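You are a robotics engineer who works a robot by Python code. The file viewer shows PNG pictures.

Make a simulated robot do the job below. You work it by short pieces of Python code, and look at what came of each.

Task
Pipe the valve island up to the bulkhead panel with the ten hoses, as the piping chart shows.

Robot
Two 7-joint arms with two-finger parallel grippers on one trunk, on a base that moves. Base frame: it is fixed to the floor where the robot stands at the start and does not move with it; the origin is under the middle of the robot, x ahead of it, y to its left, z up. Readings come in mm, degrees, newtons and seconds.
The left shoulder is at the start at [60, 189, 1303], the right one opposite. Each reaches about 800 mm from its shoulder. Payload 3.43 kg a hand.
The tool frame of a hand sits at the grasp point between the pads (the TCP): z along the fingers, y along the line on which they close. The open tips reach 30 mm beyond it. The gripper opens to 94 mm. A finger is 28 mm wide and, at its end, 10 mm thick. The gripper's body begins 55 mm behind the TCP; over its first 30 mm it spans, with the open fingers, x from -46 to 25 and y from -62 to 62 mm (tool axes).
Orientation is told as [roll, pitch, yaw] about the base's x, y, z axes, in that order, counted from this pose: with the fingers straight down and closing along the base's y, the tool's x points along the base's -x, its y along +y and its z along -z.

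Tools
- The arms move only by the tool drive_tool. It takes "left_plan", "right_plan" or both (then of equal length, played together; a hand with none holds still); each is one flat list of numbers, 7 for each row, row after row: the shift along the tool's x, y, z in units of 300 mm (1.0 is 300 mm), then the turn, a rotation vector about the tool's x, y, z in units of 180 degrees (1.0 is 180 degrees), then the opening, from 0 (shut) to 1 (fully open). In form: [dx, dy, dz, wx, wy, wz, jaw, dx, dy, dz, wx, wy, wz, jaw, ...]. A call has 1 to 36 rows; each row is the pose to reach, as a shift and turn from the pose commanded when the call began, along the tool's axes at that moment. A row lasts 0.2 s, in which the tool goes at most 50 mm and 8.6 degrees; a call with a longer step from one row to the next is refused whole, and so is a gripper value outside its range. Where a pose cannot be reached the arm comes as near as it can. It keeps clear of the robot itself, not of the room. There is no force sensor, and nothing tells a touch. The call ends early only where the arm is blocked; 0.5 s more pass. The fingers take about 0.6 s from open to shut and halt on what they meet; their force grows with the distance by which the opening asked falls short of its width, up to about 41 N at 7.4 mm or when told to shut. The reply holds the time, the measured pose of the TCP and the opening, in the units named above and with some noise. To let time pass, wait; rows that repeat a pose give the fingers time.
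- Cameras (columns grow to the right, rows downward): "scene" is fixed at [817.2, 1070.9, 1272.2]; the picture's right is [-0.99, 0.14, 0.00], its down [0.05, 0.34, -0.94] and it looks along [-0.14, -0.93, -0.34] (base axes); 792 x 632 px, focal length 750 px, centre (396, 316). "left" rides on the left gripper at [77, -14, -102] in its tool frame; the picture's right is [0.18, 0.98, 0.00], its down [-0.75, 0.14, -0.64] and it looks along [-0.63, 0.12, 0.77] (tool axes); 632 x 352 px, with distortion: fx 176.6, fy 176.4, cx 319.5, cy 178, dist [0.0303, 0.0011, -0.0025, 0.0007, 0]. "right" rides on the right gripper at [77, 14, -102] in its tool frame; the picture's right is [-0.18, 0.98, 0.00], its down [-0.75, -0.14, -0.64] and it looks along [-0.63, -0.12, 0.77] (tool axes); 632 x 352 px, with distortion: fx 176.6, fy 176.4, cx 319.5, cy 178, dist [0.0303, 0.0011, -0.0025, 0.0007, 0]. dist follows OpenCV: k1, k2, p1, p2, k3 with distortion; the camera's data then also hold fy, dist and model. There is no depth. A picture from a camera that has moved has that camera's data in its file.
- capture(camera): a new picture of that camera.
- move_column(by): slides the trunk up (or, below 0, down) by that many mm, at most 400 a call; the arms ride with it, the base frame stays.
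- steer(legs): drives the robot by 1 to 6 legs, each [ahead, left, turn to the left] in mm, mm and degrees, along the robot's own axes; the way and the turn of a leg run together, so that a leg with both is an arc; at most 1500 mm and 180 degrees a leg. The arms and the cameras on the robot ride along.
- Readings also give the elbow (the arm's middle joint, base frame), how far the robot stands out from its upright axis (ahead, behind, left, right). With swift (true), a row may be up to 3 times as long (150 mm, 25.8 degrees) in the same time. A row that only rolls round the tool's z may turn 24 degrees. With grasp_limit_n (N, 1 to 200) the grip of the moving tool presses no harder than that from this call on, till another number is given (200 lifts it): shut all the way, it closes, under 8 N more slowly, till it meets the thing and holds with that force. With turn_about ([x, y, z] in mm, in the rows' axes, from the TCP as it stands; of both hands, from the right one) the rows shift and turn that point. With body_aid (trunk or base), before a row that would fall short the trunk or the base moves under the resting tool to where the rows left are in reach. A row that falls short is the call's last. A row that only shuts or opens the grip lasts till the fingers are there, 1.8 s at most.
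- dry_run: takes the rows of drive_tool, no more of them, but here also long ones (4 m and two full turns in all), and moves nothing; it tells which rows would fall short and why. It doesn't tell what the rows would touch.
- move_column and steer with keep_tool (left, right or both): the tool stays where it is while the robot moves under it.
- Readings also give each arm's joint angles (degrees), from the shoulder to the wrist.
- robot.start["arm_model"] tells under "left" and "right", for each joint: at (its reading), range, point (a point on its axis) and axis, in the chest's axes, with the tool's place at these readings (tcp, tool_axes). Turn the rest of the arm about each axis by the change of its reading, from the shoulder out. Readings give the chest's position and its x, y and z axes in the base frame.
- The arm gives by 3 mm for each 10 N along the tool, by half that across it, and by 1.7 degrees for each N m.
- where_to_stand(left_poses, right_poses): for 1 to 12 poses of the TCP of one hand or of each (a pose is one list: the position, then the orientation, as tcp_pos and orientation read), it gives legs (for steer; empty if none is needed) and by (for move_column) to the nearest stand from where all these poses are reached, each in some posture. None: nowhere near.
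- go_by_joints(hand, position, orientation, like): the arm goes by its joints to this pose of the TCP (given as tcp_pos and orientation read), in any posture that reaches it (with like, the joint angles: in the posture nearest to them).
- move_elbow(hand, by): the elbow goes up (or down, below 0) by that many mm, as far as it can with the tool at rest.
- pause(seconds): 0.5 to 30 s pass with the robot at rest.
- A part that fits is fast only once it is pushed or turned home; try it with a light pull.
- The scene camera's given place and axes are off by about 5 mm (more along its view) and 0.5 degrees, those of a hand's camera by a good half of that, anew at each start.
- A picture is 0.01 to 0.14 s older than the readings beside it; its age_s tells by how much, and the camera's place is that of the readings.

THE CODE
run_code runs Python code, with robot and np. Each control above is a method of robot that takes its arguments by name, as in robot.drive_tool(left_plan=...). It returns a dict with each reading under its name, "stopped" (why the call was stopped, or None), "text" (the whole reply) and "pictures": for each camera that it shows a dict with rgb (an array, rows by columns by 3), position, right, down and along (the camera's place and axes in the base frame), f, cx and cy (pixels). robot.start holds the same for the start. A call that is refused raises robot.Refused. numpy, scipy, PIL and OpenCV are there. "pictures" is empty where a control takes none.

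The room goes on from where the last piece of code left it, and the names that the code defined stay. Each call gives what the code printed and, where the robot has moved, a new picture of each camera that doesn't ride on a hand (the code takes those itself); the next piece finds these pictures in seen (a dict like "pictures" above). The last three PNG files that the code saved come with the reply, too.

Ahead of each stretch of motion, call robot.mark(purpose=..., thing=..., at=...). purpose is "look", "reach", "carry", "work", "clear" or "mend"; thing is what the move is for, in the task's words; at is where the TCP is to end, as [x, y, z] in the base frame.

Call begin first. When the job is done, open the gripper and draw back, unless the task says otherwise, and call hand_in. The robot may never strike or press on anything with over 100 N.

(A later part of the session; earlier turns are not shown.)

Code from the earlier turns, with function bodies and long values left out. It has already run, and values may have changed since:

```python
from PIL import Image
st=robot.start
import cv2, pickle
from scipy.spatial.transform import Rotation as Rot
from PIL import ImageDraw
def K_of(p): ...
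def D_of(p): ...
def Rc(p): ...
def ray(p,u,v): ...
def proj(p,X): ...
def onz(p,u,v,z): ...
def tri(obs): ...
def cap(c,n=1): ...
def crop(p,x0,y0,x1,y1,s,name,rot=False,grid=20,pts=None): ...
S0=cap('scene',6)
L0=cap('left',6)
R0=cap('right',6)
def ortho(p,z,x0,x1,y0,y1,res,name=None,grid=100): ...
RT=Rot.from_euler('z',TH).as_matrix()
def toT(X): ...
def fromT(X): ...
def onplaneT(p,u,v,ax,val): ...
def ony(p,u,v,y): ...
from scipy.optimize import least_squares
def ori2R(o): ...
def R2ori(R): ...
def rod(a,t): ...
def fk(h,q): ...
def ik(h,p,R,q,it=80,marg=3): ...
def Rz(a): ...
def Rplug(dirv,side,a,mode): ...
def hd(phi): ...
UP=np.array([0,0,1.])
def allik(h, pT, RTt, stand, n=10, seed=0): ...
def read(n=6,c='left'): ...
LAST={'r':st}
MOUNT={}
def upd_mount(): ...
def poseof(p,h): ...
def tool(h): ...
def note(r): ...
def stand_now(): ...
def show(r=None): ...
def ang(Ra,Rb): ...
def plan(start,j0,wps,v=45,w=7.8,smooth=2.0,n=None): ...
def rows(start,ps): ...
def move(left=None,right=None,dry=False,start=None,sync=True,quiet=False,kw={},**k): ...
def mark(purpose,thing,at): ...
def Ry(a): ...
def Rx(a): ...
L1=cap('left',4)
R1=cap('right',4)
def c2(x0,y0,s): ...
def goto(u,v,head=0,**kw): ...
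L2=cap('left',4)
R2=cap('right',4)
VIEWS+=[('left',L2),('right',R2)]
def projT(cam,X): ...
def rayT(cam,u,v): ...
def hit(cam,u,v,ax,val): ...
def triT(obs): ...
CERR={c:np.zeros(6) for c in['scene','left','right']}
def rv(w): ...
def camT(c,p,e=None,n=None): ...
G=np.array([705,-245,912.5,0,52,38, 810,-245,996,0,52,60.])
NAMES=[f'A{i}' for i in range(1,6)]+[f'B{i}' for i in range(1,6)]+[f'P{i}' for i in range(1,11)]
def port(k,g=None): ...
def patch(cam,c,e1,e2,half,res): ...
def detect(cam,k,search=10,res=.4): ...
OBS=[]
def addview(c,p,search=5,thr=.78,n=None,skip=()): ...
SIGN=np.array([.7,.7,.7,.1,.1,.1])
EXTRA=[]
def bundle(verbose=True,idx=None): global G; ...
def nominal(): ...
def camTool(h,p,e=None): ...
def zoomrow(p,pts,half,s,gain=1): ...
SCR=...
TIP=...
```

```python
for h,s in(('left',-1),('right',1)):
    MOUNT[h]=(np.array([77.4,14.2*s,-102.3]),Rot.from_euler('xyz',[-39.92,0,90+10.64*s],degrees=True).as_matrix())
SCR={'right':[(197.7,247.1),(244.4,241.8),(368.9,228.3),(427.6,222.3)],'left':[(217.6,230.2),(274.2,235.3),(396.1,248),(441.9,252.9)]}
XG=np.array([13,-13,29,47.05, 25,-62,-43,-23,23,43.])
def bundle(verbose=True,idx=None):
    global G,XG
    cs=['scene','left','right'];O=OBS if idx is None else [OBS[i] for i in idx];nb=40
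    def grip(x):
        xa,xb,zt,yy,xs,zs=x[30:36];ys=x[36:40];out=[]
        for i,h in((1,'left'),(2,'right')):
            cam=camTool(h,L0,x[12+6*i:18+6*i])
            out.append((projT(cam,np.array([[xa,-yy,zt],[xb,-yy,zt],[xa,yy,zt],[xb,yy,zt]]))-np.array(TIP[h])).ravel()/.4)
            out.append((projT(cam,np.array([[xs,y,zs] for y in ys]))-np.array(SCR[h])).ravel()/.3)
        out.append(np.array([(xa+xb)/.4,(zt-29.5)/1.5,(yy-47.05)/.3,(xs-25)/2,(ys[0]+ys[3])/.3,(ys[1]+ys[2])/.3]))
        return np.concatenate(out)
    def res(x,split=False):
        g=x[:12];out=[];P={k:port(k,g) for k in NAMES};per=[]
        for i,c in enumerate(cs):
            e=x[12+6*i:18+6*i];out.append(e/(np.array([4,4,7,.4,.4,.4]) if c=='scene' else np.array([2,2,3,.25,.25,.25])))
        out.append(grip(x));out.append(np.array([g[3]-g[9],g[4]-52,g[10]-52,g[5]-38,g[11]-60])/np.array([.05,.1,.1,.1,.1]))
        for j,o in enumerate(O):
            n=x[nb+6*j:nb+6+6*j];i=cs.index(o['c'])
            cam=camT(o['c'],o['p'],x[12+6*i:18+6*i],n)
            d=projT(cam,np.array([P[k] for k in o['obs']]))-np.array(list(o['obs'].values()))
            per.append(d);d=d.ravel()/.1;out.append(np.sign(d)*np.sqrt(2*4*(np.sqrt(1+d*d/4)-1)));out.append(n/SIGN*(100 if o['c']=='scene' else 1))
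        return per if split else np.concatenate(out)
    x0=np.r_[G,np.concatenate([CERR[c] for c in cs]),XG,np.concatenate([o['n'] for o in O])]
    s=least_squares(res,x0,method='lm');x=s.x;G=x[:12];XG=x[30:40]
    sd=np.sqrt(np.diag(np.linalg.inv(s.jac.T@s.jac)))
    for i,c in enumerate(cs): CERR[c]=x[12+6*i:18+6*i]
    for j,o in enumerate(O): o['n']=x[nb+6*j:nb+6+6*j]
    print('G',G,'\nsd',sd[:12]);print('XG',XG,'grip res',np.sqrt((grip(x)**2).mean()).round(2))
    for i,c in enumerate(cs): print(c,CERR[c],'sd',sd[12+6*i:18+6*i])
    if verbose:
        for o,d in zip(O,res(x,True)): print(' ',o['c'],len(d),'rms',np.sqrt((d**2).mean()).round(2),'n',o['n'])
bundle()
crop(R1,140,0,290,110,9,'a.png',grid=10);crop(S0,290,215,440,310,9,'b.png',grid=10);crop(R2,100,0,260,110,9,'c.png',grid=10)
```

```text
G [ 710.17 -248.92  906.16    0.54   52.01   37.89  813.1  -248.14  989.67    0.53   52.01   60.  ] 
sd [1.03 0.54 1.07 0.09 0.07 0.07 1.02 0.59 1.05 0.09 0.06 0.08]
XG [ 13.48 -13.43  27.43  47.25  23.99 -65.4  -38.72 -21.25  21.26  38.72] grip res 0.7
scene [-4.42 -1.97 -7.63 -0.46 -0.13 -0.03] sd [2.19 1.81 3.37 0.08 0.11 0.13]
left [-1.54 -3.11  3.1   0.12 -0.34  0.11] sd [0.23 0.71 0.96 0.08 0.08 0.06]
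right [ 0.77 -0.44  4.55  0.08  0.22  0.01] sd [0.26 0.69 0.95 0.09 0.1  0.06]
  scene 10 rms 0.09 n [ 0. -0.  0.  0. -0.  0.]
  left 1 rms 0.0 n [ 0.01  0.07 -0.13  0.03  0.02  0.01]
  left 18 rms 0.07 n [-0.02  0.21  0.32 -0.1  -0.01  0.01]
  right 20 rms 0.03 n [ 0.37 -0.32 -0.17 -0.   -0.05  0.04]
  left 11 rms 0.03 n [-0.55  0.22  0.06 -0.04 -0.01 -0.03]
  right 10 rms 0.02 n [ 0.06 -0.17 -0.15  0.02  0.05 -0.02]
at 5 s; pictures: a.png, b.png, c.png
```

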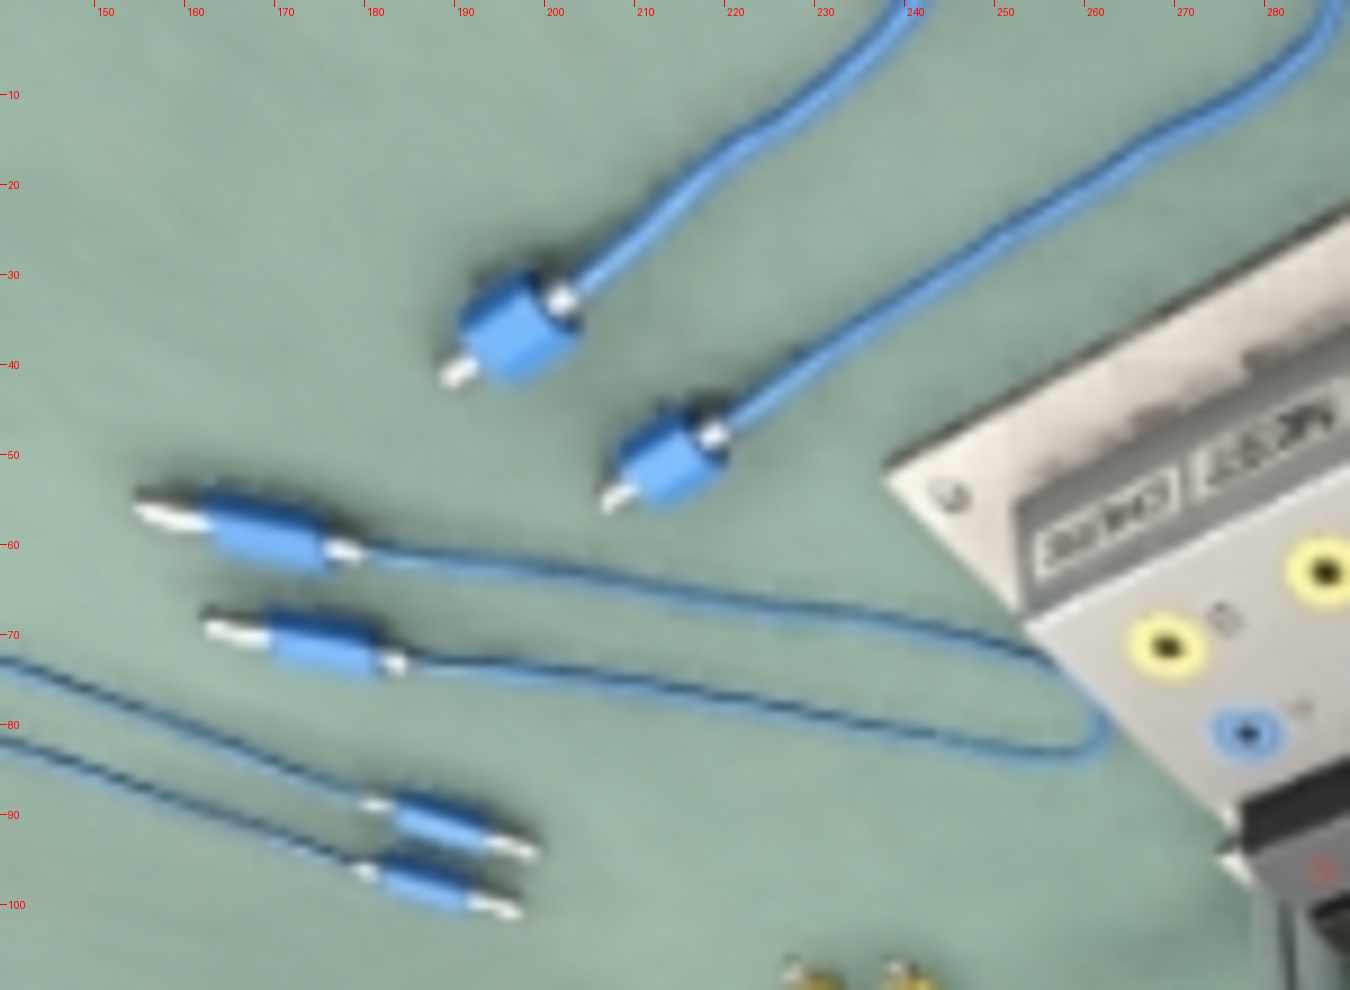

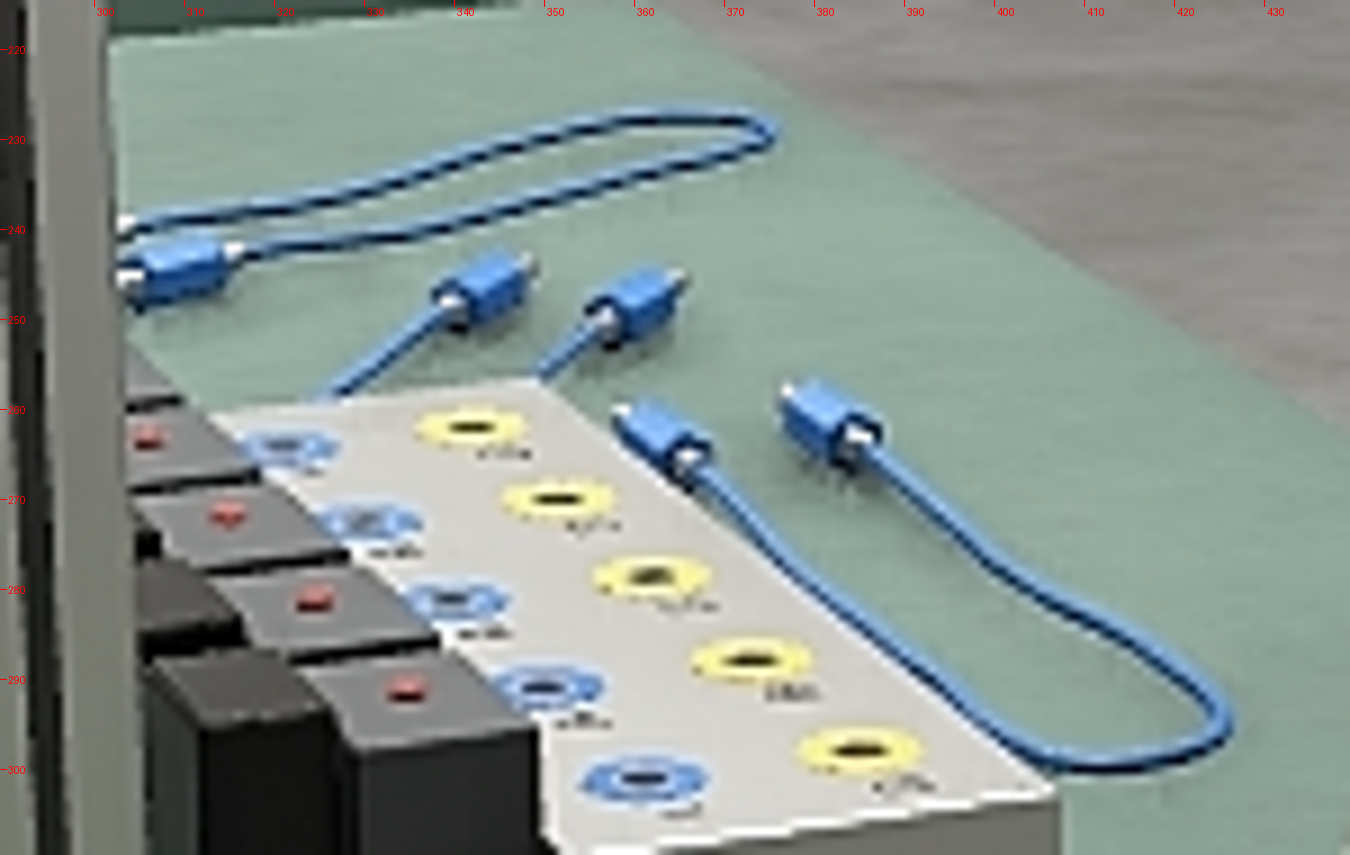

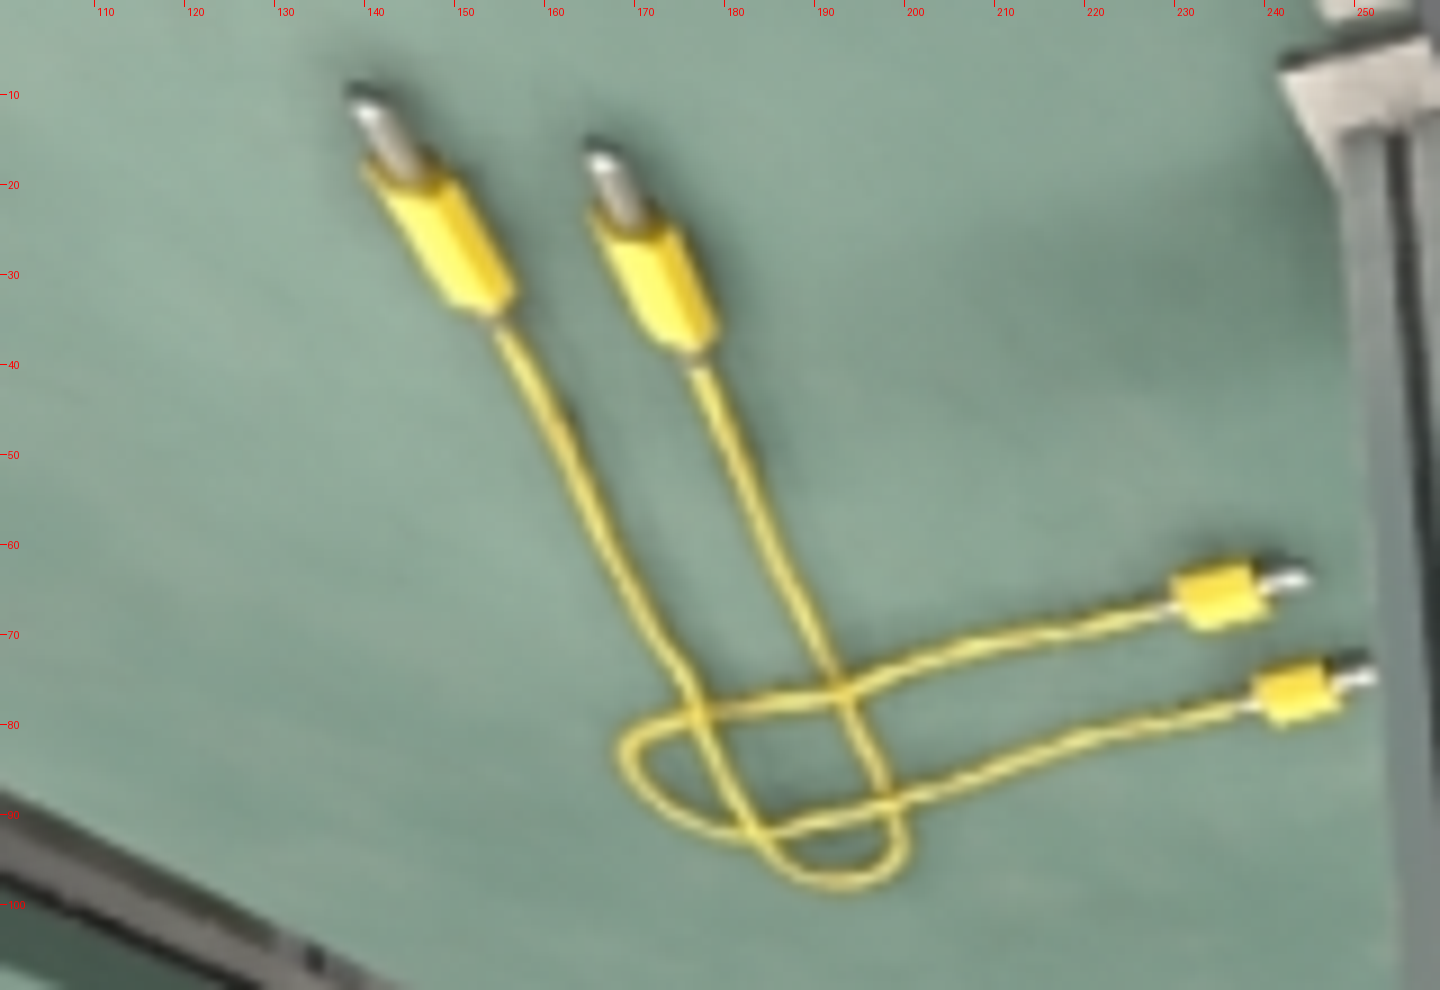

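```python
def camof(c,p):
    for o in OBS:
        if o['p'] is p: return camT(c,p,n=o['n'])
    return camT(c,p)
cS=camof('scene',S0);cR1=camof('right',R1);cR2=camof('right',R2);cL1=camof('left',L1);cL0=camof('left',L0)
a=c2(140,0,9);b=c2(290,215,9);c_=c2(100,0,9)
for n,q1,q2 in[('B3a ferrule',(563,300),(860,437)),('B3a tip',(447,378),(783,387)),('B3b ferrule',(712,436),(688,457)),('B3b tip',(605,502),(617,408)),
  ('B4a ferrule',(345,549),(603,320)),('B4a tip',(138,506),(686,274)),('B4b ferrule',(394,661),(451,303)),('B4b tip',(204,622),(532,261)),('B5a ferr',(376,805),(235,251))]:
    print(n,*triT([(cR1,*a(*q1)),(cS,*b(*q2))]))
for n,q1,q2 in[('Y4a tip',(1308,578),(190.8,276.3)),('Y4b tip',(1374,676),(170.7,280.3))]: print(n,*triT([(cR2,*c_(*q1)),(cS,*q2)]))
# plate corner: top at scene (426.3,330.7), bottom (426.3,334.7)
print(*triT([(cS,426.2,331),(camof('right',R0),375.3,173.3)]))
X=hit(cS,426.2,331,2,866);print(X, hit(cS,426.2,334.6,1,X[1]))
print(hit(cS,407,302.6,2,G[2]))
X=hit(cS,406.8,302.6,2,G[2]);print(hit(cS,407.2,326.6,1,X[1]))
# plug size from the near blue plug
s=c2(90,350,4.2)
for q in[(1240,892),(1175,860),(1085,812),(1060,800)]: print(hit(cS,*s(*q),2,870))
for q in[(78,235),(133,224),(222,209),(248,203)]: print(hit(cS,*s(*q),2,870))
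crop(S0,330,505,425,575,14,'a.png',grid=10);crop(S0,100,385,165,430,18,'b.png',grid=10)
```

```text
B3a ferrule [ 561.88 -435.33  869.65] [0.2, 0.2]
B3a tip [ 563.65 -477.18  869.32] [0.7, 0.7]
B3b ferrule [ 600.37 -435.57  869.14] [0.4, 0.4]
B3b tip [ 602.18 -476.16  868.87] [0.7, 0.7]
B4a ferrule [ 582.29 -546.04  869.12] [0.0, 0.0]
B4a tip [ 552.7  -574.5   870.12] [0.3, 0.3]
B4b ferrule [ 610.23 -572.26  869.53] [0.3, 0.3]
B4b tip [ 580.99 -602.    868.98] [0.1, 0.1]
B5a ferr [ 643.65 -634.78  869.77] [0.6, 0.6]
Y4a tip [ 917.41 -484.74  867.76] [2.6, 2.6]
Y4b tip [ 954.22 -484.41  865.96] [0.7, 0.7]
[625.77 -91.13 865.24] [0.9, 0.9]
[626.63 -90.93 866.  ] [626.54 -90.93 860.22]
[ 648.42 -113.59  906.16]
[ 647.85 -113.7   867.8 ]
[870.38 380.83 870.  ]
[879.01 366.97 870.  ]
[891.03 345.97 870.  ]
[894.59 340.39 870.  ]
[1074.24   -0.61  870.  ]
[1059.6    -2.08  870.  ]
[1035.58   -2.65  870.  ]
[1028.39   -3.89  870.  ]
at 5 s; pictures: a.png, b.png
```

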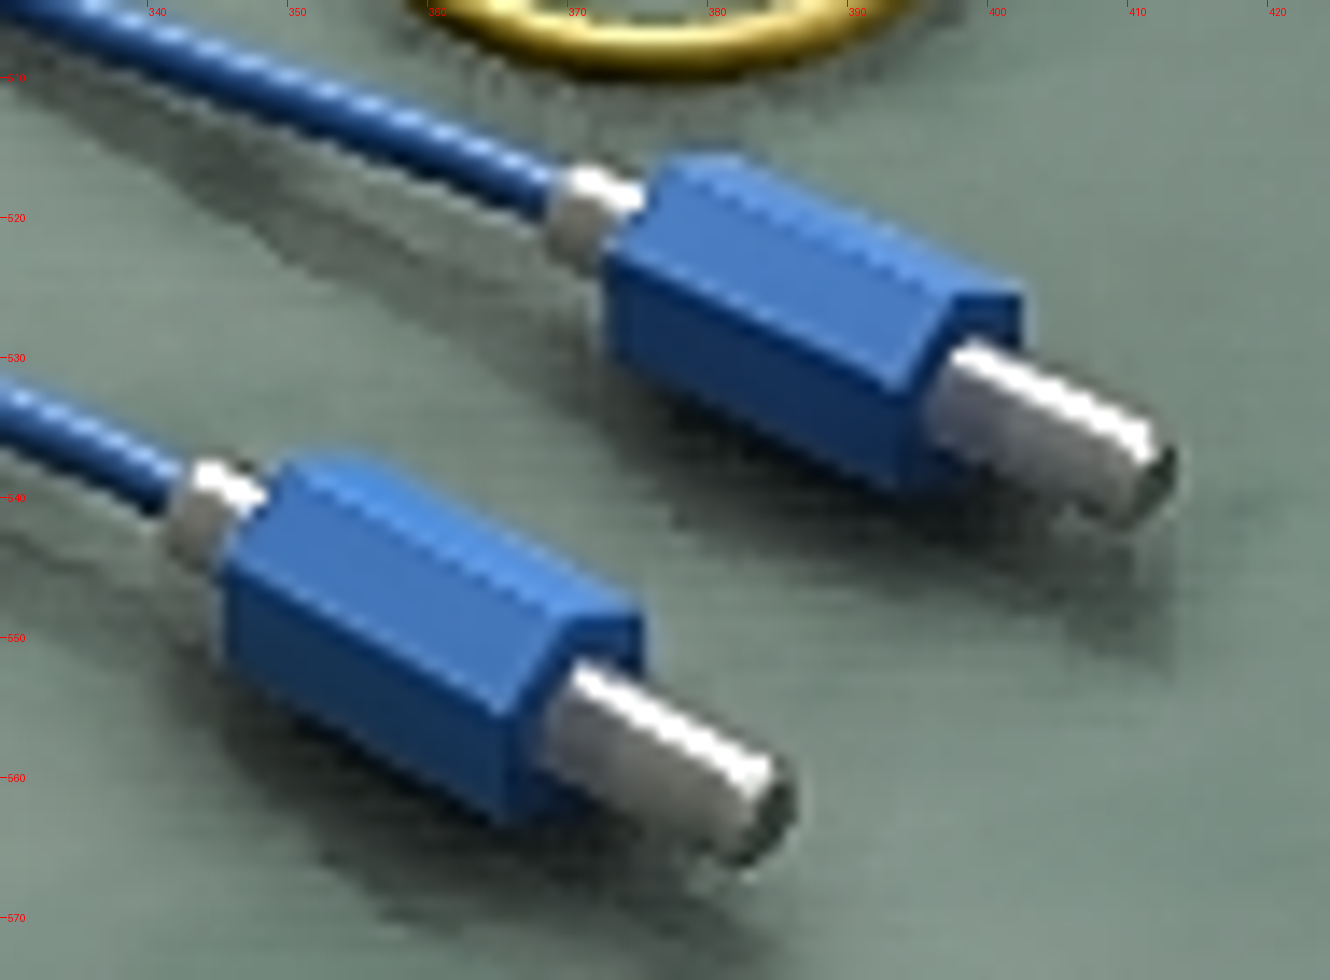

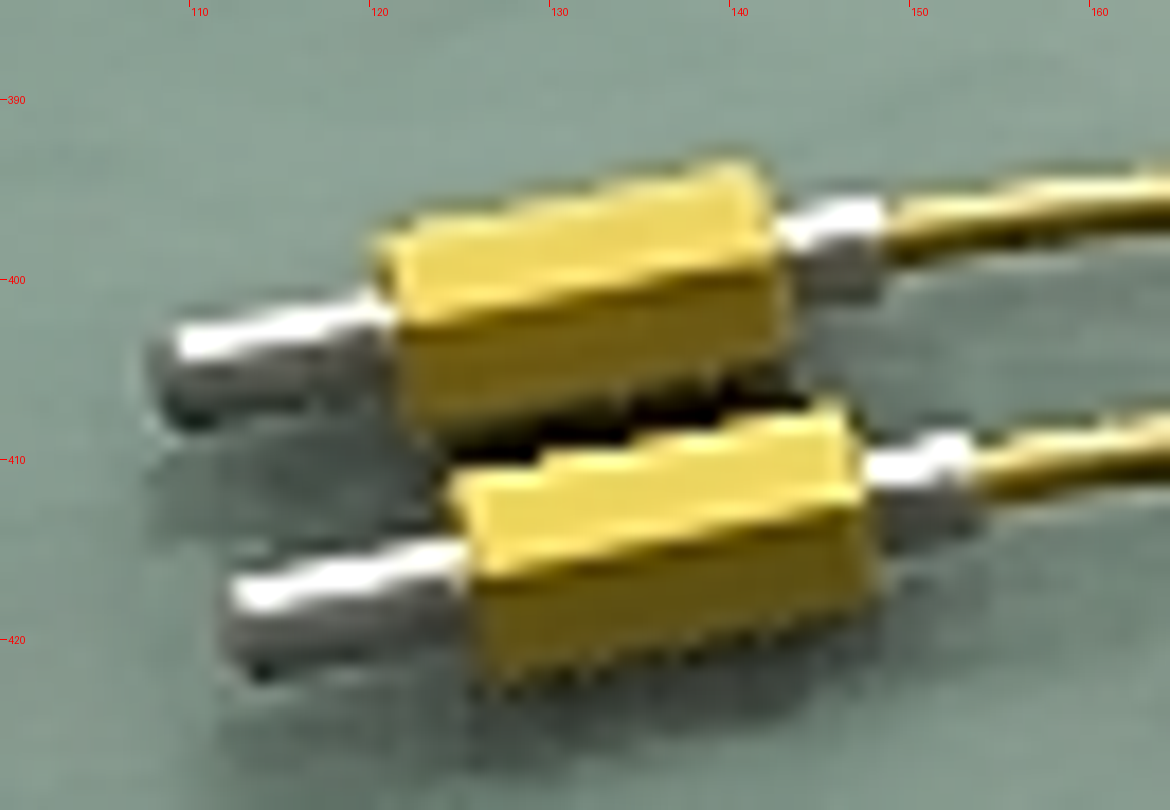

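```python
from scipy.spatial import ConvexHull
PG=dict(af=14.,L=24.,stem=16.,rs=4.,fer=7.,rf=3.5)
def ring(r,n,ph=0): t=np.radians(ph)+np.arange(n)*2*np.pi/n;return np.c_[np.zeros(n),r*np.sin(t),r*np.cos(t)]
def parts(g=None,roll=0):
    g=g or PG;L=g['L']/2;ex=np.array([1.,0,0]);h=ring(g['af']/np.sqrt(3),6,roll)
    return dict(body=np.r_[h+L*ex,h-L*ex],stem=np.r_[ring(g['rs'],16)+L*ex,ring(g['rs'],16)+(L+g['stem']-1.5)*ex,ring(g['rs']-1.2,16)+(L+g['stem'])*ex],
      fer=np.r_[ring(g['rf'],12)-L*ex,ring(g['rf'],12)-(L+g['fer'])*ex],hose=np.r_[ring(3.5,8)-(L+g['fer'])*ex,ring(6,8)-(L+30)*ex])
def sdist(uv,pix):
    e=ConvexHull(uv).equations;return (pix@e[:,:2].T+e[:,2]).max(1)
def chroma(rgb,col):
    f=rgb.astype(float);s=f.sum(-1)+30
    return ((f[...,2]-f[...,0])/s if col=='blue' else (f[...,0]-f[...,2])/s)
def Rpl(phi,pitch=0): return Rz(phi)@Ry(-pitch)
def fitplug(cams,col,c0,phi0,free=(0,1,3),geom=False,roll=0,masks=None,pitch=0):
    x0=np.r_[c0,phi0,pitch,PG['af'],PG['L'],roll].astype(float);free=list(free)+([5,6] if geom else [])
    for it in range(3):
        data=[]
        for ci,cam in enumerate(cams):
            P=parts(roll=x0[7]);R=Rpl(x0[3],x0[4]);uv={k:projT(cam,x0[:3]+v@R.T) for k,v in P.items()}
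            sc=cam[2]['f']/np.linalg.norm(cam[0]-x0[:3]);m=max(2.5,(7,4,3)[it]*sc)
            lo=np.maximum(np.floor(uv['body'].min(0)-m),0).astype(int);hi=np.minimum(np.ceil(uv['body'].max(0)+m),np.array(cam[2]['rgb'].shape[1::-1])-1).astype(int)
            U,V=np.meshgrid(np.arange(lo[0],hi[0]+1),np.arange(lo[1],hi[1]+1));pix=np.c_[U.ravel(),V.ravel()].astype(float)
            sb=sdist(uv['body'],pix);ok=(sb<m)&(sdist(uv['hose'],pix)>0)
            if it: ok&=(sdist(uv['stem'],pix)>.5)&(sdist(uv['fer'],pix)>.5)
            if masks and masks[ci] is not None: ok&=masks[ci][V.ravel(),U.ravel()]
            ch=chroma(cam[2]['rgb'][V.ravel(),U.ravel()],col)
            hi_=np.percentile(ch[ok],80 if it==0 else 70);lo_=np.percentile(ch[ok],20)
            if it: hi_=np.percentile(ch[ok&(sb<-.8)],30);lo_=np.median(ch[ok&(sb>1.2)])
            data.append((cam,pix[ok],np.clip((ch[ok]-lo_)/(hi_-lo_),0,1),max(.45,(2,.8,0)[it]*sc)))
        def res(y):
            x=x0.copy();x[free]=y;B=x[:3]+parts({**PG,'af':x[5],'L':x[6]},x[7])['body']@Rpl(x[3],x[4]).T
            return np.concatenate([1/(1+np.exp(sdist(projT(cam,B),pix)/w))-t for cam,pix,t,w in data])
        s=least_squares(res,x0[free],diff_step=None,x_scale=1.);x0[free]=s.x
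    return x0,float(np.sqrt((s.fun**2).mean()))
def overlay(cam,items,half=30,s=8,centre=None):
    """items: (centre,R) of plugs"""
    c=projT(cam,items[0][0] if centre is None else centre)[0];t=(np.arange(2*half*s)+.5)/s-half;U,V=np.meshgrid(c[0]+t,c[1]+t)
    im=Image.fromarray(cv2.remap(cam[2]['rgb'],U.astype(np.float32),V.astype(np.float32),cv2.INTER_CUBIC));d=ImageDraw.Draw(im)
    for X,R in items:
        for k,v in parts().items():
            if k=='hose':continue
            uv=(projT(cam,X+v@R.T)-c+half)*s;h=ConvexHull(uv).vertices;d.line([tuple(q) for q in uv[np.r_[h,h[0]]]],fill='red')
    return np.array(im)
ZT=lambda:G[2]-46
ims=[]
for cams,col,c0,ph in[([cS],'blue',[885,357,868.4],120),([cS],'yellow',[1049,-2,868.4],3),([cR1,cS],'blue',[563,-451,868.4],-88),([cR1,cS],'blue',[601,-451,868.4],-88)]:
    x,e=fitplug(cams,col,c0,ph,geom=True);print(x,e)
    x,e=fitplug(cams,col,c0,ph);print(x,e);ims.append(overlay(cams[0],[(x[:3],Rpl(x[3]))],28,7))
Image.fromarray(np.hstack(ims)).save('a.png')
```

```text
[883.61 357.37 868.4  117.21   0.    13.69  22.33   0.  ] 0.06490625428214203
[883.62 357.29 868.4  116.69   0.    14.    24.     0.  ] 0.11032267556827409
[1046.96    7.17  868.4    16.95    0.     17.41   16.71    0.  ] 0.36851528324101407
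[1047.25    0.57  868.4     0.74    0.     14.     24.      0.  ] 0.3036426936536165
[ 562.68 -451.    868.4   -88.72    0.     14.1    22.07    0.  ] 0.07820677078978538
[ 562.68 -451.04  868.4   -89.02    0.     14.     24.      0.  ] 0.08510129455639609
[ 599.94 -450.03  868.4   -88.07    0.     13.35   23.22    0.  ] 0.11563018471427859
[ 599.99 -450.14  868.4   -87.78    0.     14.     24.      0.  ] 0.1299663709338434
at 5 s; pictures: a.png
```

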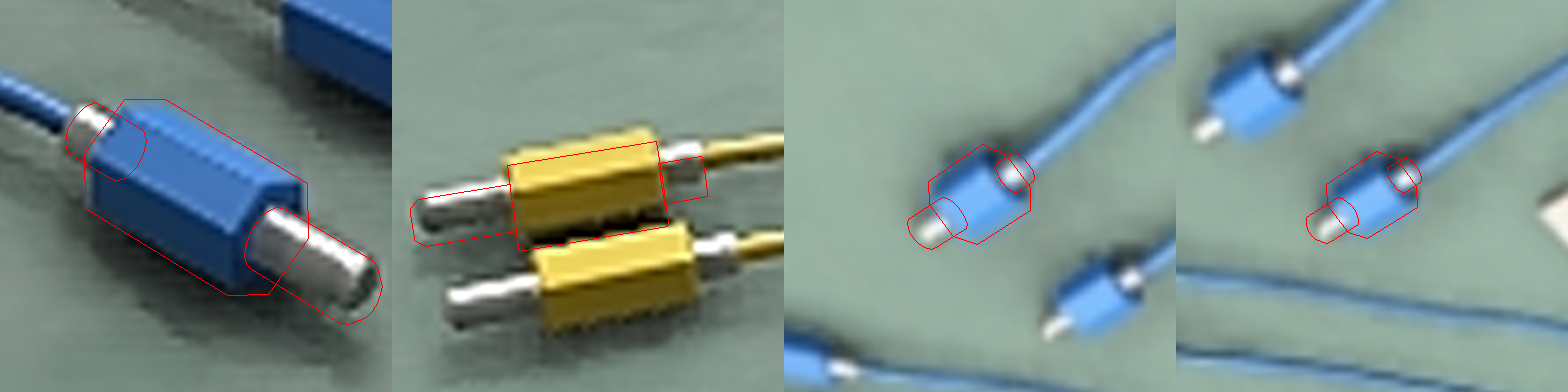

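```python
PG.update(L=22.5,stem=15.5,rs=3.6,rf=3.3,fer=6.5)
ct=camTool('right',R0)
for n,q in [('body front-left',(384/2,459/2)),('body front-right',(877/2,402/2)),('body rear-left',(322/2,560/2)),('body rear-right',(955/2,512/2)),('housing l',(300/2,603/2)),('housing r',(985/2,560/2)),('housing l2',(243/2,700/2)),('housing r2',(1085/2,700/2))]:
    print(n,hit(ct,*q,0,24))
# side view from the scene camera: right hand at the start
pr0,Rr0=poseof(R0,'right');cSt=(Rr0.T@(cS[0]-pr0),Rr0.T@cS[1],S0)
s=c2(540,0,6)
for n,q,y in[('box low front',(187,305),-20),('box low',(240,310),20),('box top',(245,165),20),('body',(365,335),46),('body2',(553,330),46),('housing',(380,240),46),('housing top',(560,120),46),('flange',(262,45),0),('flange2',(545,45),0),('cam',(685,95),14),('cam top',(765,12),14),('tip',(385,700),57),('tip2',(490,700),57),('step',(400,585),62),('tipR',(228,663),-47),('tipR2',(328,663),-47)]:
    print(n,hit(cSt,*s(*q),1,y))
S2=cap('scene',4);crop(S2,320,0,560,130,6,'a.png')
```

```text
body front-left [ 24.   -45.84 -57.24]
body front-right [ 24.    45.53 -57.76]
body rear-left [ 24.   -45.01 -75.39]
body rear-right [ 24.    45.36 -76.32]
housing l [ 24.   -43.97 -81.01]
housing r [ 24.    44.86 -81.74]
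housing l2 [ 24.   -43.08 -90.58]
housing r2 [ 24.    44.65 -92.69]
box low front [-42.99 -20.   -67.03]
box low [-44.24  20.   -66.51]
box top [-45.88  20.   -99.76]
body [-22.25  46.   -61.16]
body2 [ 25.49  46.   -62.08]
housing [-20.58  46.   -82.68]
housing top [  21.86   46.   -109.5 ]
flange [ -36.25    0.   -127.47]
flange2 [  36.89    0.   -127.7 ]
cam [  68.23   14.   -115.92]
cam top [  86.64   14.   -134.87]
tip [-13.34  57.    23.48]
tip2 [13.87 57.   23.9 ]
step [-14.36  62.    -4.12]
tipR [-13.99 -47.    23.78]
tipR2 [ 14.04 -47.    24.18]
at 5 s; pictures: a.png
```

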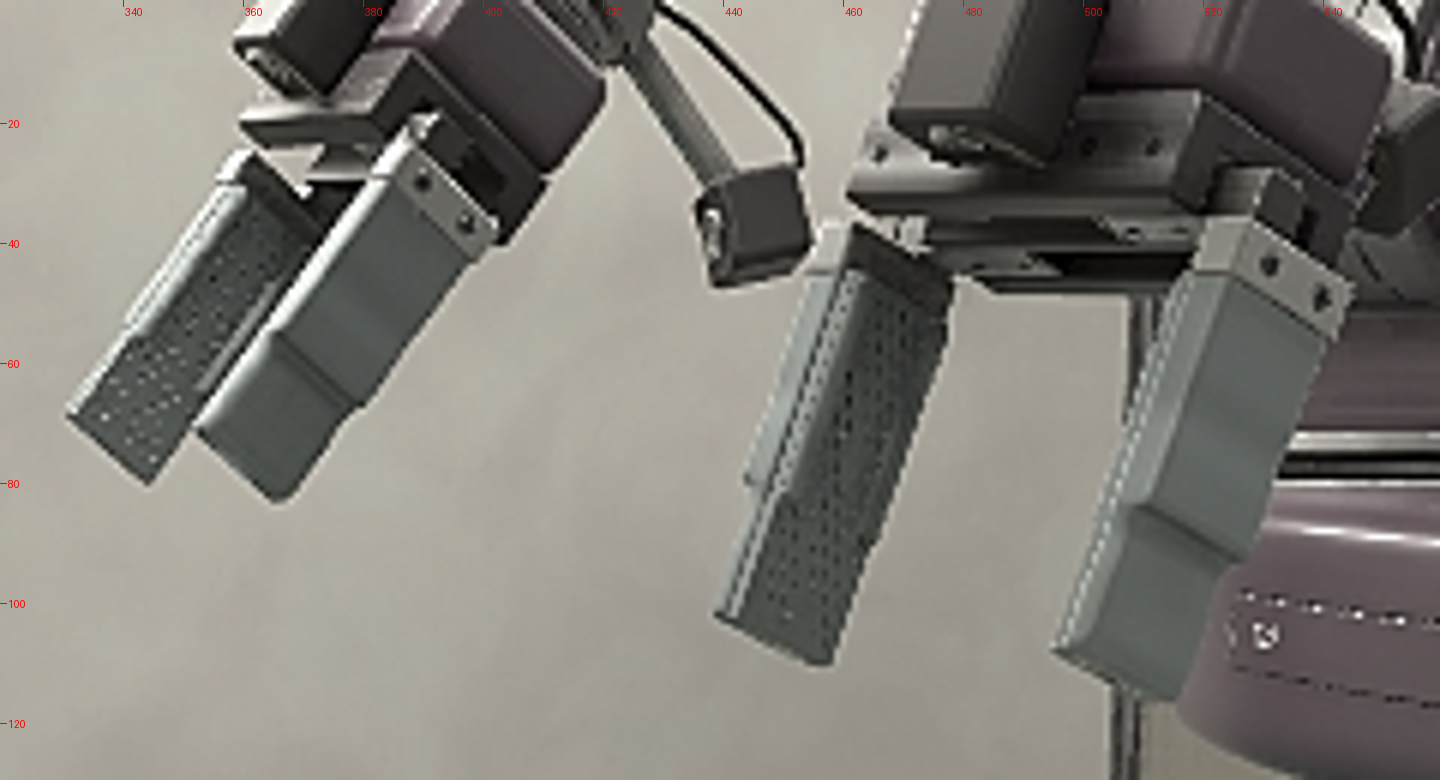

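```python
s0=c2(540,0,6);s2=c2(320,0,6)
STIP=[]
def both_pose(h,p,r):
    a,Ra=poseof(p,h);b=toT(r[h+'_tcp_pos']);Rb=RT.T@ori2R(r[h+'_orientation'])
    return (a+b)/2,Rot.from_matrix(np.array([Ra,Rb])).mean().as_matrix()
STIP.append((both_pose('right',R0,st),[s0(228,663),s0(328,663)]))
STIP.append((both_pose('left',L0,st),[s0(740,755),s0(868,755)]))
STIP.append((both_pose('right',R2,LAST['r']),[s2(68,413),s2(148,487)]))
STIP.append((both_pose('left',L2,LAST['r']),[s2(729,621),s2(832,666)]))
def bundle(verbose=True,idx=None):
    global G,XG
    cs=['scene','left','right'];O=OBS if idx is None else [OBS[i] for i in idx];nb=40
    def grip(x):
        xa,xb,zt,yy,xs,zs=x[30:36];ys=x[36:40];out=[]
        for i,h in((1,'left'),(2,'right')):
            cam=camTool(h,L0,x[12+6*i:18+6*i])
            out.append((projT(cam,np.array([[xa,-yy,zt],[xb,-yy,zt],[xa,yy,zt],[xb,yy,zt]]))-np.array(TIP[h])).ravel()/.4)
            out.append((projT(cam,np.array([[xs,y,zs] for y in ys]))-np.array(SCR[h])).ravel()/.3)
        out.append(np.array([(xa+xb)/.4,(zt-29.5)/1.5,(yy-47.2)/.5,(xs-24.5)/1.5,(ys[0]+ys[3])/.3,(ys[1]+ys[2])/.3]))
        cam=camT('scene',S0,x[12:18])
        for (p,R),uv in STIP: out.append((projT(cam,p+np.array([[xb,-yy,zt],[xa,-yy,zt]])@R.T)-np.array(uv)).ravel()/.7)
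        return np.concatenate(out)
    def res(x,split=False):
        g=x[:12];out=[];P={k:port(k,g) for k in NAMES};per=[]
        for i,c in enumerate(cs):
            e=x[12+6*i:18+6*i];out.append(e/(np.array([4,4,7,.4,.4,.4]) if c=='scene' else np.array([2.5,2.5,4,.25,.25,.25])))
        out.append(grip(x));out.append(np.array([g[3]-g[9],g[4]-52,g[10]-52,g[5]-38,g[11]-60])/np.array([.05,.1,.1,.1,.1]))
        for j,o in enumerate(O):
            n=x[nb+6*j:nb+6+6*j];i=cs.index(o['c'])
            cam=camT(o['c'],o['p'],x[12+6*i:18+6*i],n)
            d=projT(cam,np.array([P[k] for k in o['obs']]))-np.array(list(o['obs'].values()))
            per.append(d);d=d.ravel()/(.1 if o['c']!='scene' else .3);out.append(np.sign(d)*np.sqrt(2*4*(np.sqrt(1+d*d/4)-1)));out.append(n/SIGN*(100 if o['c']=='scene' else 1))
        return per if split else np.concatenate(out)
    x0=np.r_[G,np.concatenate([CERR[c] for c in cs]),XG,np.concatenate([o['n'] for o in O])]
    s=least_squares(res,x0,method='lm');x=s.x;G=x[:12];XG=x[30:40]
    sd=np.sqrt(np.diag(np.linalg.inv(s.jac.T@s.jac)))
    for i,c in enumerate(cs): CERR[c]=x[12+6*i:18+6*i]
    for j,o in enumerate(O): o['n']=x[nb+6*j:nb+6+6*j]
    print('G',G,'\nsd',sd[:12]);print('XG',XG,'grip res',np.sqrt((grip(x)**2).mean()).round(2))
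    if verbose: print(grip(x)[-16:]*.7)
    for i,c in enumerate(cs): print(c,CERR[c],'sd',sd[12+6*i:18+6*i])
    if verbose:
        for o,d in zip(O,res(x,True)): print(' ',o['c'],len(d),'rms',np.sqrt((d**2).mean()).round(2),'n',o['n'])
bundle()
```

```text
G [ 708.76 -248.91  905.82    0.48   51.96   37.91  811.8  -248.3   989.13    0.48   51.99   60.  ] 
sd [0.85 0.54 1.08 0.08 0.06 0.07 0.88 0.59 1.06 0.09 0.06 0.08]
XG [ 13.69 -13.72  29.04  47.89  24.2  -65.05 -39.27 -21.54  21.6   39.3 ] grip res 0.7
[ 0.03  0.48 -0.19  0.15  0.18 -0.24 -0.16 -0.72  0.63  0.4   0.27 -0.58  0.93  0.1  -0.92  0.64]
scene [-0.76 -1.26  2.12 -0.43 -0.27  0.2 ] sd [1.93 2.01 1.9  0.09 0.1  0.09]
left [-1.54 -3.79  2.33  0.15 -0.35  0.14] sd [0.23 0.69 0.98 0.08 0.08 0.06]
right [ 0.88 -1.09  3.82  0.1   0.18  0.02] sd [0.26 0.67 0.97 0.09 0.09 0.06]
  scene 10 rms 0.13 n [ 0. -0.  0. -0. -0.  0.]
  left 1 rms 0.01 n [-0.01  0.09 -0.2   0.04  0.04  0.02]
  left 18 rms 0.07 n [ 0.03  0.32  0.37 -0.09 -0.01  0.01]
  right 20 rms 0.04 n [ 0.19 -0.44 -0.16 -0.01 -0.06  0.02]
  left 11 rms 0.03 n [-0.61  0.47 -0.02 -0.03 -0.01 -0.04]
  right 10 rms 0.02 n [-0.12 -0.29 -0.15  0.01  0.06 -0.03]
at 5 s; pictures: none, as the robot has not moved
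```

```python
cS=camof('scene',S0);cR1=camof('right',R1);cR2=camof('right',R2);cL1=camof('left',L1);cL0=camof('left',L0);cL2=camof('left',L2)
print('chart top right',triT([(cS,418,159),(cR1,632-624/3,300-566/3),(cL1,632-1297/3,300-417/3)]))
print('chart top left',triT([(cS,638,230),(cL1,632-617/3,300-330/3),(cL2,632-325/2.5,300-280/2.5)]))
print('chart base',[hit(cS,*q,2,861) for q in [(727,469),(571,515),(390,351)]])
print('post top',triT([(cS,300,188),(cR2,632-447/2.5,300-543/2.5)]),hit(cR2,632-428/2.5,300-548/2.5,2,1090),hit(cR2,632-941/2.5,300-445/2.5,2,1090),hit(cR2,632-901/2.5,300-452/2.5,2,1090))
print('solenoid',hit(cS,348.5,295,1,-122),hit(cS,311.5,295,1,-125),'table',[hit(cS,*q,2,860) for q in [(360,214),(792,479),(57,250),(37,480)]])
BOXES={'table':([440,-900,700],[1150,400,859.8]),'plate':([624,-408,800],[797,-90,866]),'block':([646,-385,800],[728,-113,906]),'sol':([728,-380,800],[788,-118,927]),
 'panel':([812,-385,955],[840,-113,1090]),'postL':([808,-115,800],[842,-82,1092]),'postR':([811,-417,800],[845,-383,1092]),'wall':([1140,-2000,0],[1500,2000,3000])}
def dbox(P,lo,hi):
    q=np.maximum(np.array(lo)-P,P-np.array(hi));return np.linalg.norm(np.maximum(q,0),axis=1)+np.minimum(q.max(1),0)
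CH=np.array([[495,-55,860],[495,372,860],[655,-55,1122],[655,372,1122],[700,-55,860],[700,372,860],[662,-55,1118],[662,372,1118]],float)
CHE=ConvexHull(CH).equations
def dchart(P): return (P@CHE[:,:3].T+CHE[:,3]).max(1)
def boxpts(lo,hi,n=(3,3,4)): return np.stack(np.meshgrid(*[np.linspace(a,b,k) for a,b,k in zip(lo,hi,n)]),-1).reshape(-1,3)
def handpts(h,j):
    w=j*47;s=1 if h=='right' else -1
    f=np.r_[boxpts([-14,w,0],[14,w+10,29.5]),boxpts([-14,w,-55],[14,w+16,0])];f=np.r_[f,f*[1,-1,1]]
    return {'fing':(f,0),'body':(np.r_[boxpts([-25,-47,-112],[25,47,-56],(3,7,4)),boxpts([-46,-22,-102],[-25,22,-60])],0),'cam':(np.array([[86,16.*s,-114]]),21),'wrist':(np.array([[0,0,-130.],[0,0,-165],[0,0,-205]]),45)}
def check(h,PL,stand=None,q=None,skip=(),verbose=True):
    stand=stand or stand_now();q=np.array(LAST['r'][h+'_joint angles'] if q is None else q,float);Rb=Rz(stand[2]);o=np.array([stand[0],stand[1],stand[3]]);best={};worst=0;qs=[]
    for i,(p,R,j) in enumerate(PL):
        q,e=ik(h,Rb.T@(p-o),Rb.T@R,q,it=30,marg=1);worst=max(worst,e);qs.append(q)
        S={k:(p+v@R.T,r) for k,(v,r) in handpts(h,j).items()}
        J=fk(h,q)[2]@Rb.T+o;S['arm']=(np.concatenate([np.linspace(J[a],J[b],6) for a,b in((1,2),(2,3),(3,4),(4,5))]),52)
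        for k,(P,r) in S.items():
            for b in list(BOXES)+['chart']:
                if (k,b) in skip: continue
                d=(dchart(P) if b=='chart' else dbox(P,*BOXES[b])).min()-r
                if d<best.get((k,b),(1e9,))[0]: best[(k,b)]=(d,i)
    if verbose: print(h,'ik worst',round(worst,1),'end q',np.round(q).astype(int),'near:',[(k,round(v[0]),v[1]) for k,v in sorted(best.items(),key=lambda t:t[1][0]) if v[0]<25])
    return np.array(qs)
AG=45.
KC=np.array([-13.7,0,29.3])
def grasp_pose(c,phi,a=AG,lift=.6):
    R=Rplug(hd(phi),UP,a,'P');back=27.4*np.sin(np.radians(a))+1.5-PG['L']/2
    k=np.array([c[0],c[1],ZT()+lift])-back*hd(phi);return k-R@KC,R
xa,_=fitplug([cR1,cS],'blue',[563,-451,ZT()+8.1],-88);xb,_=fitplug([cR1,cS],'blue',[600,-451,ZT()+8.1],-88);print(xa,xb)
JO=30/94
pg,Rg=grasp_pose(xa,xa[3]);print(pg)
W=[(pg+[0,20,130],Rg,JO),(pg+[0,0,45],Rg,JO)]
PL=move(right=W,dry=True);qs=check('right',PL['right']+[(pg,Rg,JO)]);print(qs.round())
pg2,Rg2=grasp_pose(xb,xb[3]);check('left',[(pg2,Rg2,JO)],q=[-33,73,28,62,104,38,25])
```

```text
chart top right (array([ 658.43,  -50.47, 1124.89]), [0.6, 0.4, 0.5])
chart top left (array([ 643.15,  369.84, 1125.11]), [0.4, 1.1, 0.9])
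chart base [array([491.35, 360.87, 861.  ]), array([681.9 , 368.56, 861.  ]), array([698.53, -51.5 , 861.  ])]
post top (array([ 808.15,  -87.6 , 1093.01]), [2.2, 2.2]) [ 815.95  -72.73 1090.  ] [ 819.73 -421.61 1090.  ] [ 819.94 -390.76 1090.  ]
solenoid [ 734.67 -122.    926.11] [ 788.28 -125.    932.07] table [array([ 455.98, -892.44,  860.  ]), array([444.18, 397.84, 860.  ]), array([1148.56, -814.79,  860.  ]), array([1141.55,  120.13,  860.  ])]
[ 561.47 -451.16  867.92  -89.23    0.     14.     22.5     0.  ] [ 598.71 -450.16  867.92  -87.78    0.     14.     22.5     0.  ]
[ 561.19 -430.51  890.83]
19 rows: every row is in reach
right ik worst 0.2 end q [-23  75  16  88 -66  45  -1] near: [(('fing', 'table'), 0, 19)]
[[-23.  -6.  41. 103. -68.  16.  85.]
 [-22.  -1.  35. 107. -64.  15.  75.]
 [-21.   5.  25. 112. -58.  15.  63.]
 [-20.  12.  18. 116. -51.  15.  50.]
 [-20.  16.  13. 117. -46.  17.  38.]
 [-20.  20.  11. 118. -42.  20.  28.]
 [-20.  23.  10. 117. -41.  23.  21.]
 [-20.  26.   9. 116. -41.  26.  15.]
 [-20.  29.   9. 115. -42.  29.  10.]
 [-21.  32.  10. 114. -43.  32.   6.]
 [-21.  36.  10. 113. -45.  35.   3.]
 [-22.  39.  11. 111. -47.  38.  -0.]
 [-23.  42.  11. 110. -50.  41.  -3.]
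 [-24.  46.  12. 108. -52.  43.  -5.]
 [-25.  49.  13. 107. -55.  46.  -7.]
 [-25.  54.  14. 105. -58.  48.  -8.]
 [-25.  60.  15. 100. -62.  47.  -5.]
 [-23.  65.  16.  96. -65.  46.  -3.]
 [-23.  67.  16.  95. -66.  46.  -2.]
 [-23.  75.  16.  88. -66.  45.  -1.]]
left ik worst 0.0 end q [-34  76  25  59 104  36  28] near: [(('fing', 'table'), 0, 0), (('body', 'block'), 8, 0), (('fing', 'plate'), 18, 0), (('fing', 'block'), 20, 0)]
at 5 s; pictures: scene
```

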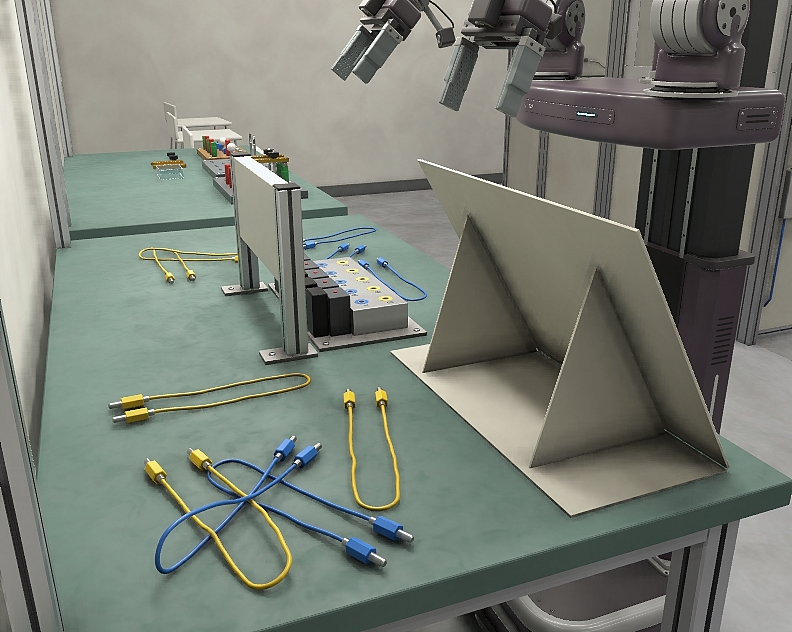

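```python
CH=np.array([[500,-58,860],[488,365,860],[655,-52,1128],[640,372,1128],[700,-53,860],[684,372,860],[662,-52,1122],[647,372,1122]],float);CHE=ConvexHull(CH).equations
BOXES.update(postL=([808,-112,800],[846,-75,1093]),postR=([811,-422,800],[849,-386,1093]),sol=([728,-380,800],[790,-118,931]))
def view(h,name,n=3,s=2.5):
    p=cap(h,n);im=Image.fromarray(p['rgb']).resize((int(632*s),int(352*s)),Image.BICUBIC);im.save(name);return p
mark('reach','blue hose, first plug',pg)
r=move(right=W)
p=view('right','a.png');cam=camT('right',p)
x,e=fitplug([cam],'blue',xa[:3],xa[3],geom=True);print(x,e)
x,e=fitplug([cam],'blue',xa[:3],xa[3]);print(x,e)
Image.fromarray(overlay(cam,[(x[:3],Rpl(x[3])),(xb[:3],Rpl(xb[3]))],60,8)).save('b.png')
print(addview('right',p,5))
```

```text
right rows 19 err [-3.1   0.2  -0.45] ang 0.31 w 30.1 q [-23  65  20  93 -65  46  -3]
[ 560.51 -450.25  867.92  -87.99    0.     13.52   23.51    0.  ] 0.05145973381736329
[ 560.5  -450.2   867.92  -88.28    0.     14.     22.5     0.  ] 0.07064358886985785
[]
at 10 s; pictures: scene, a.png, b.png
```

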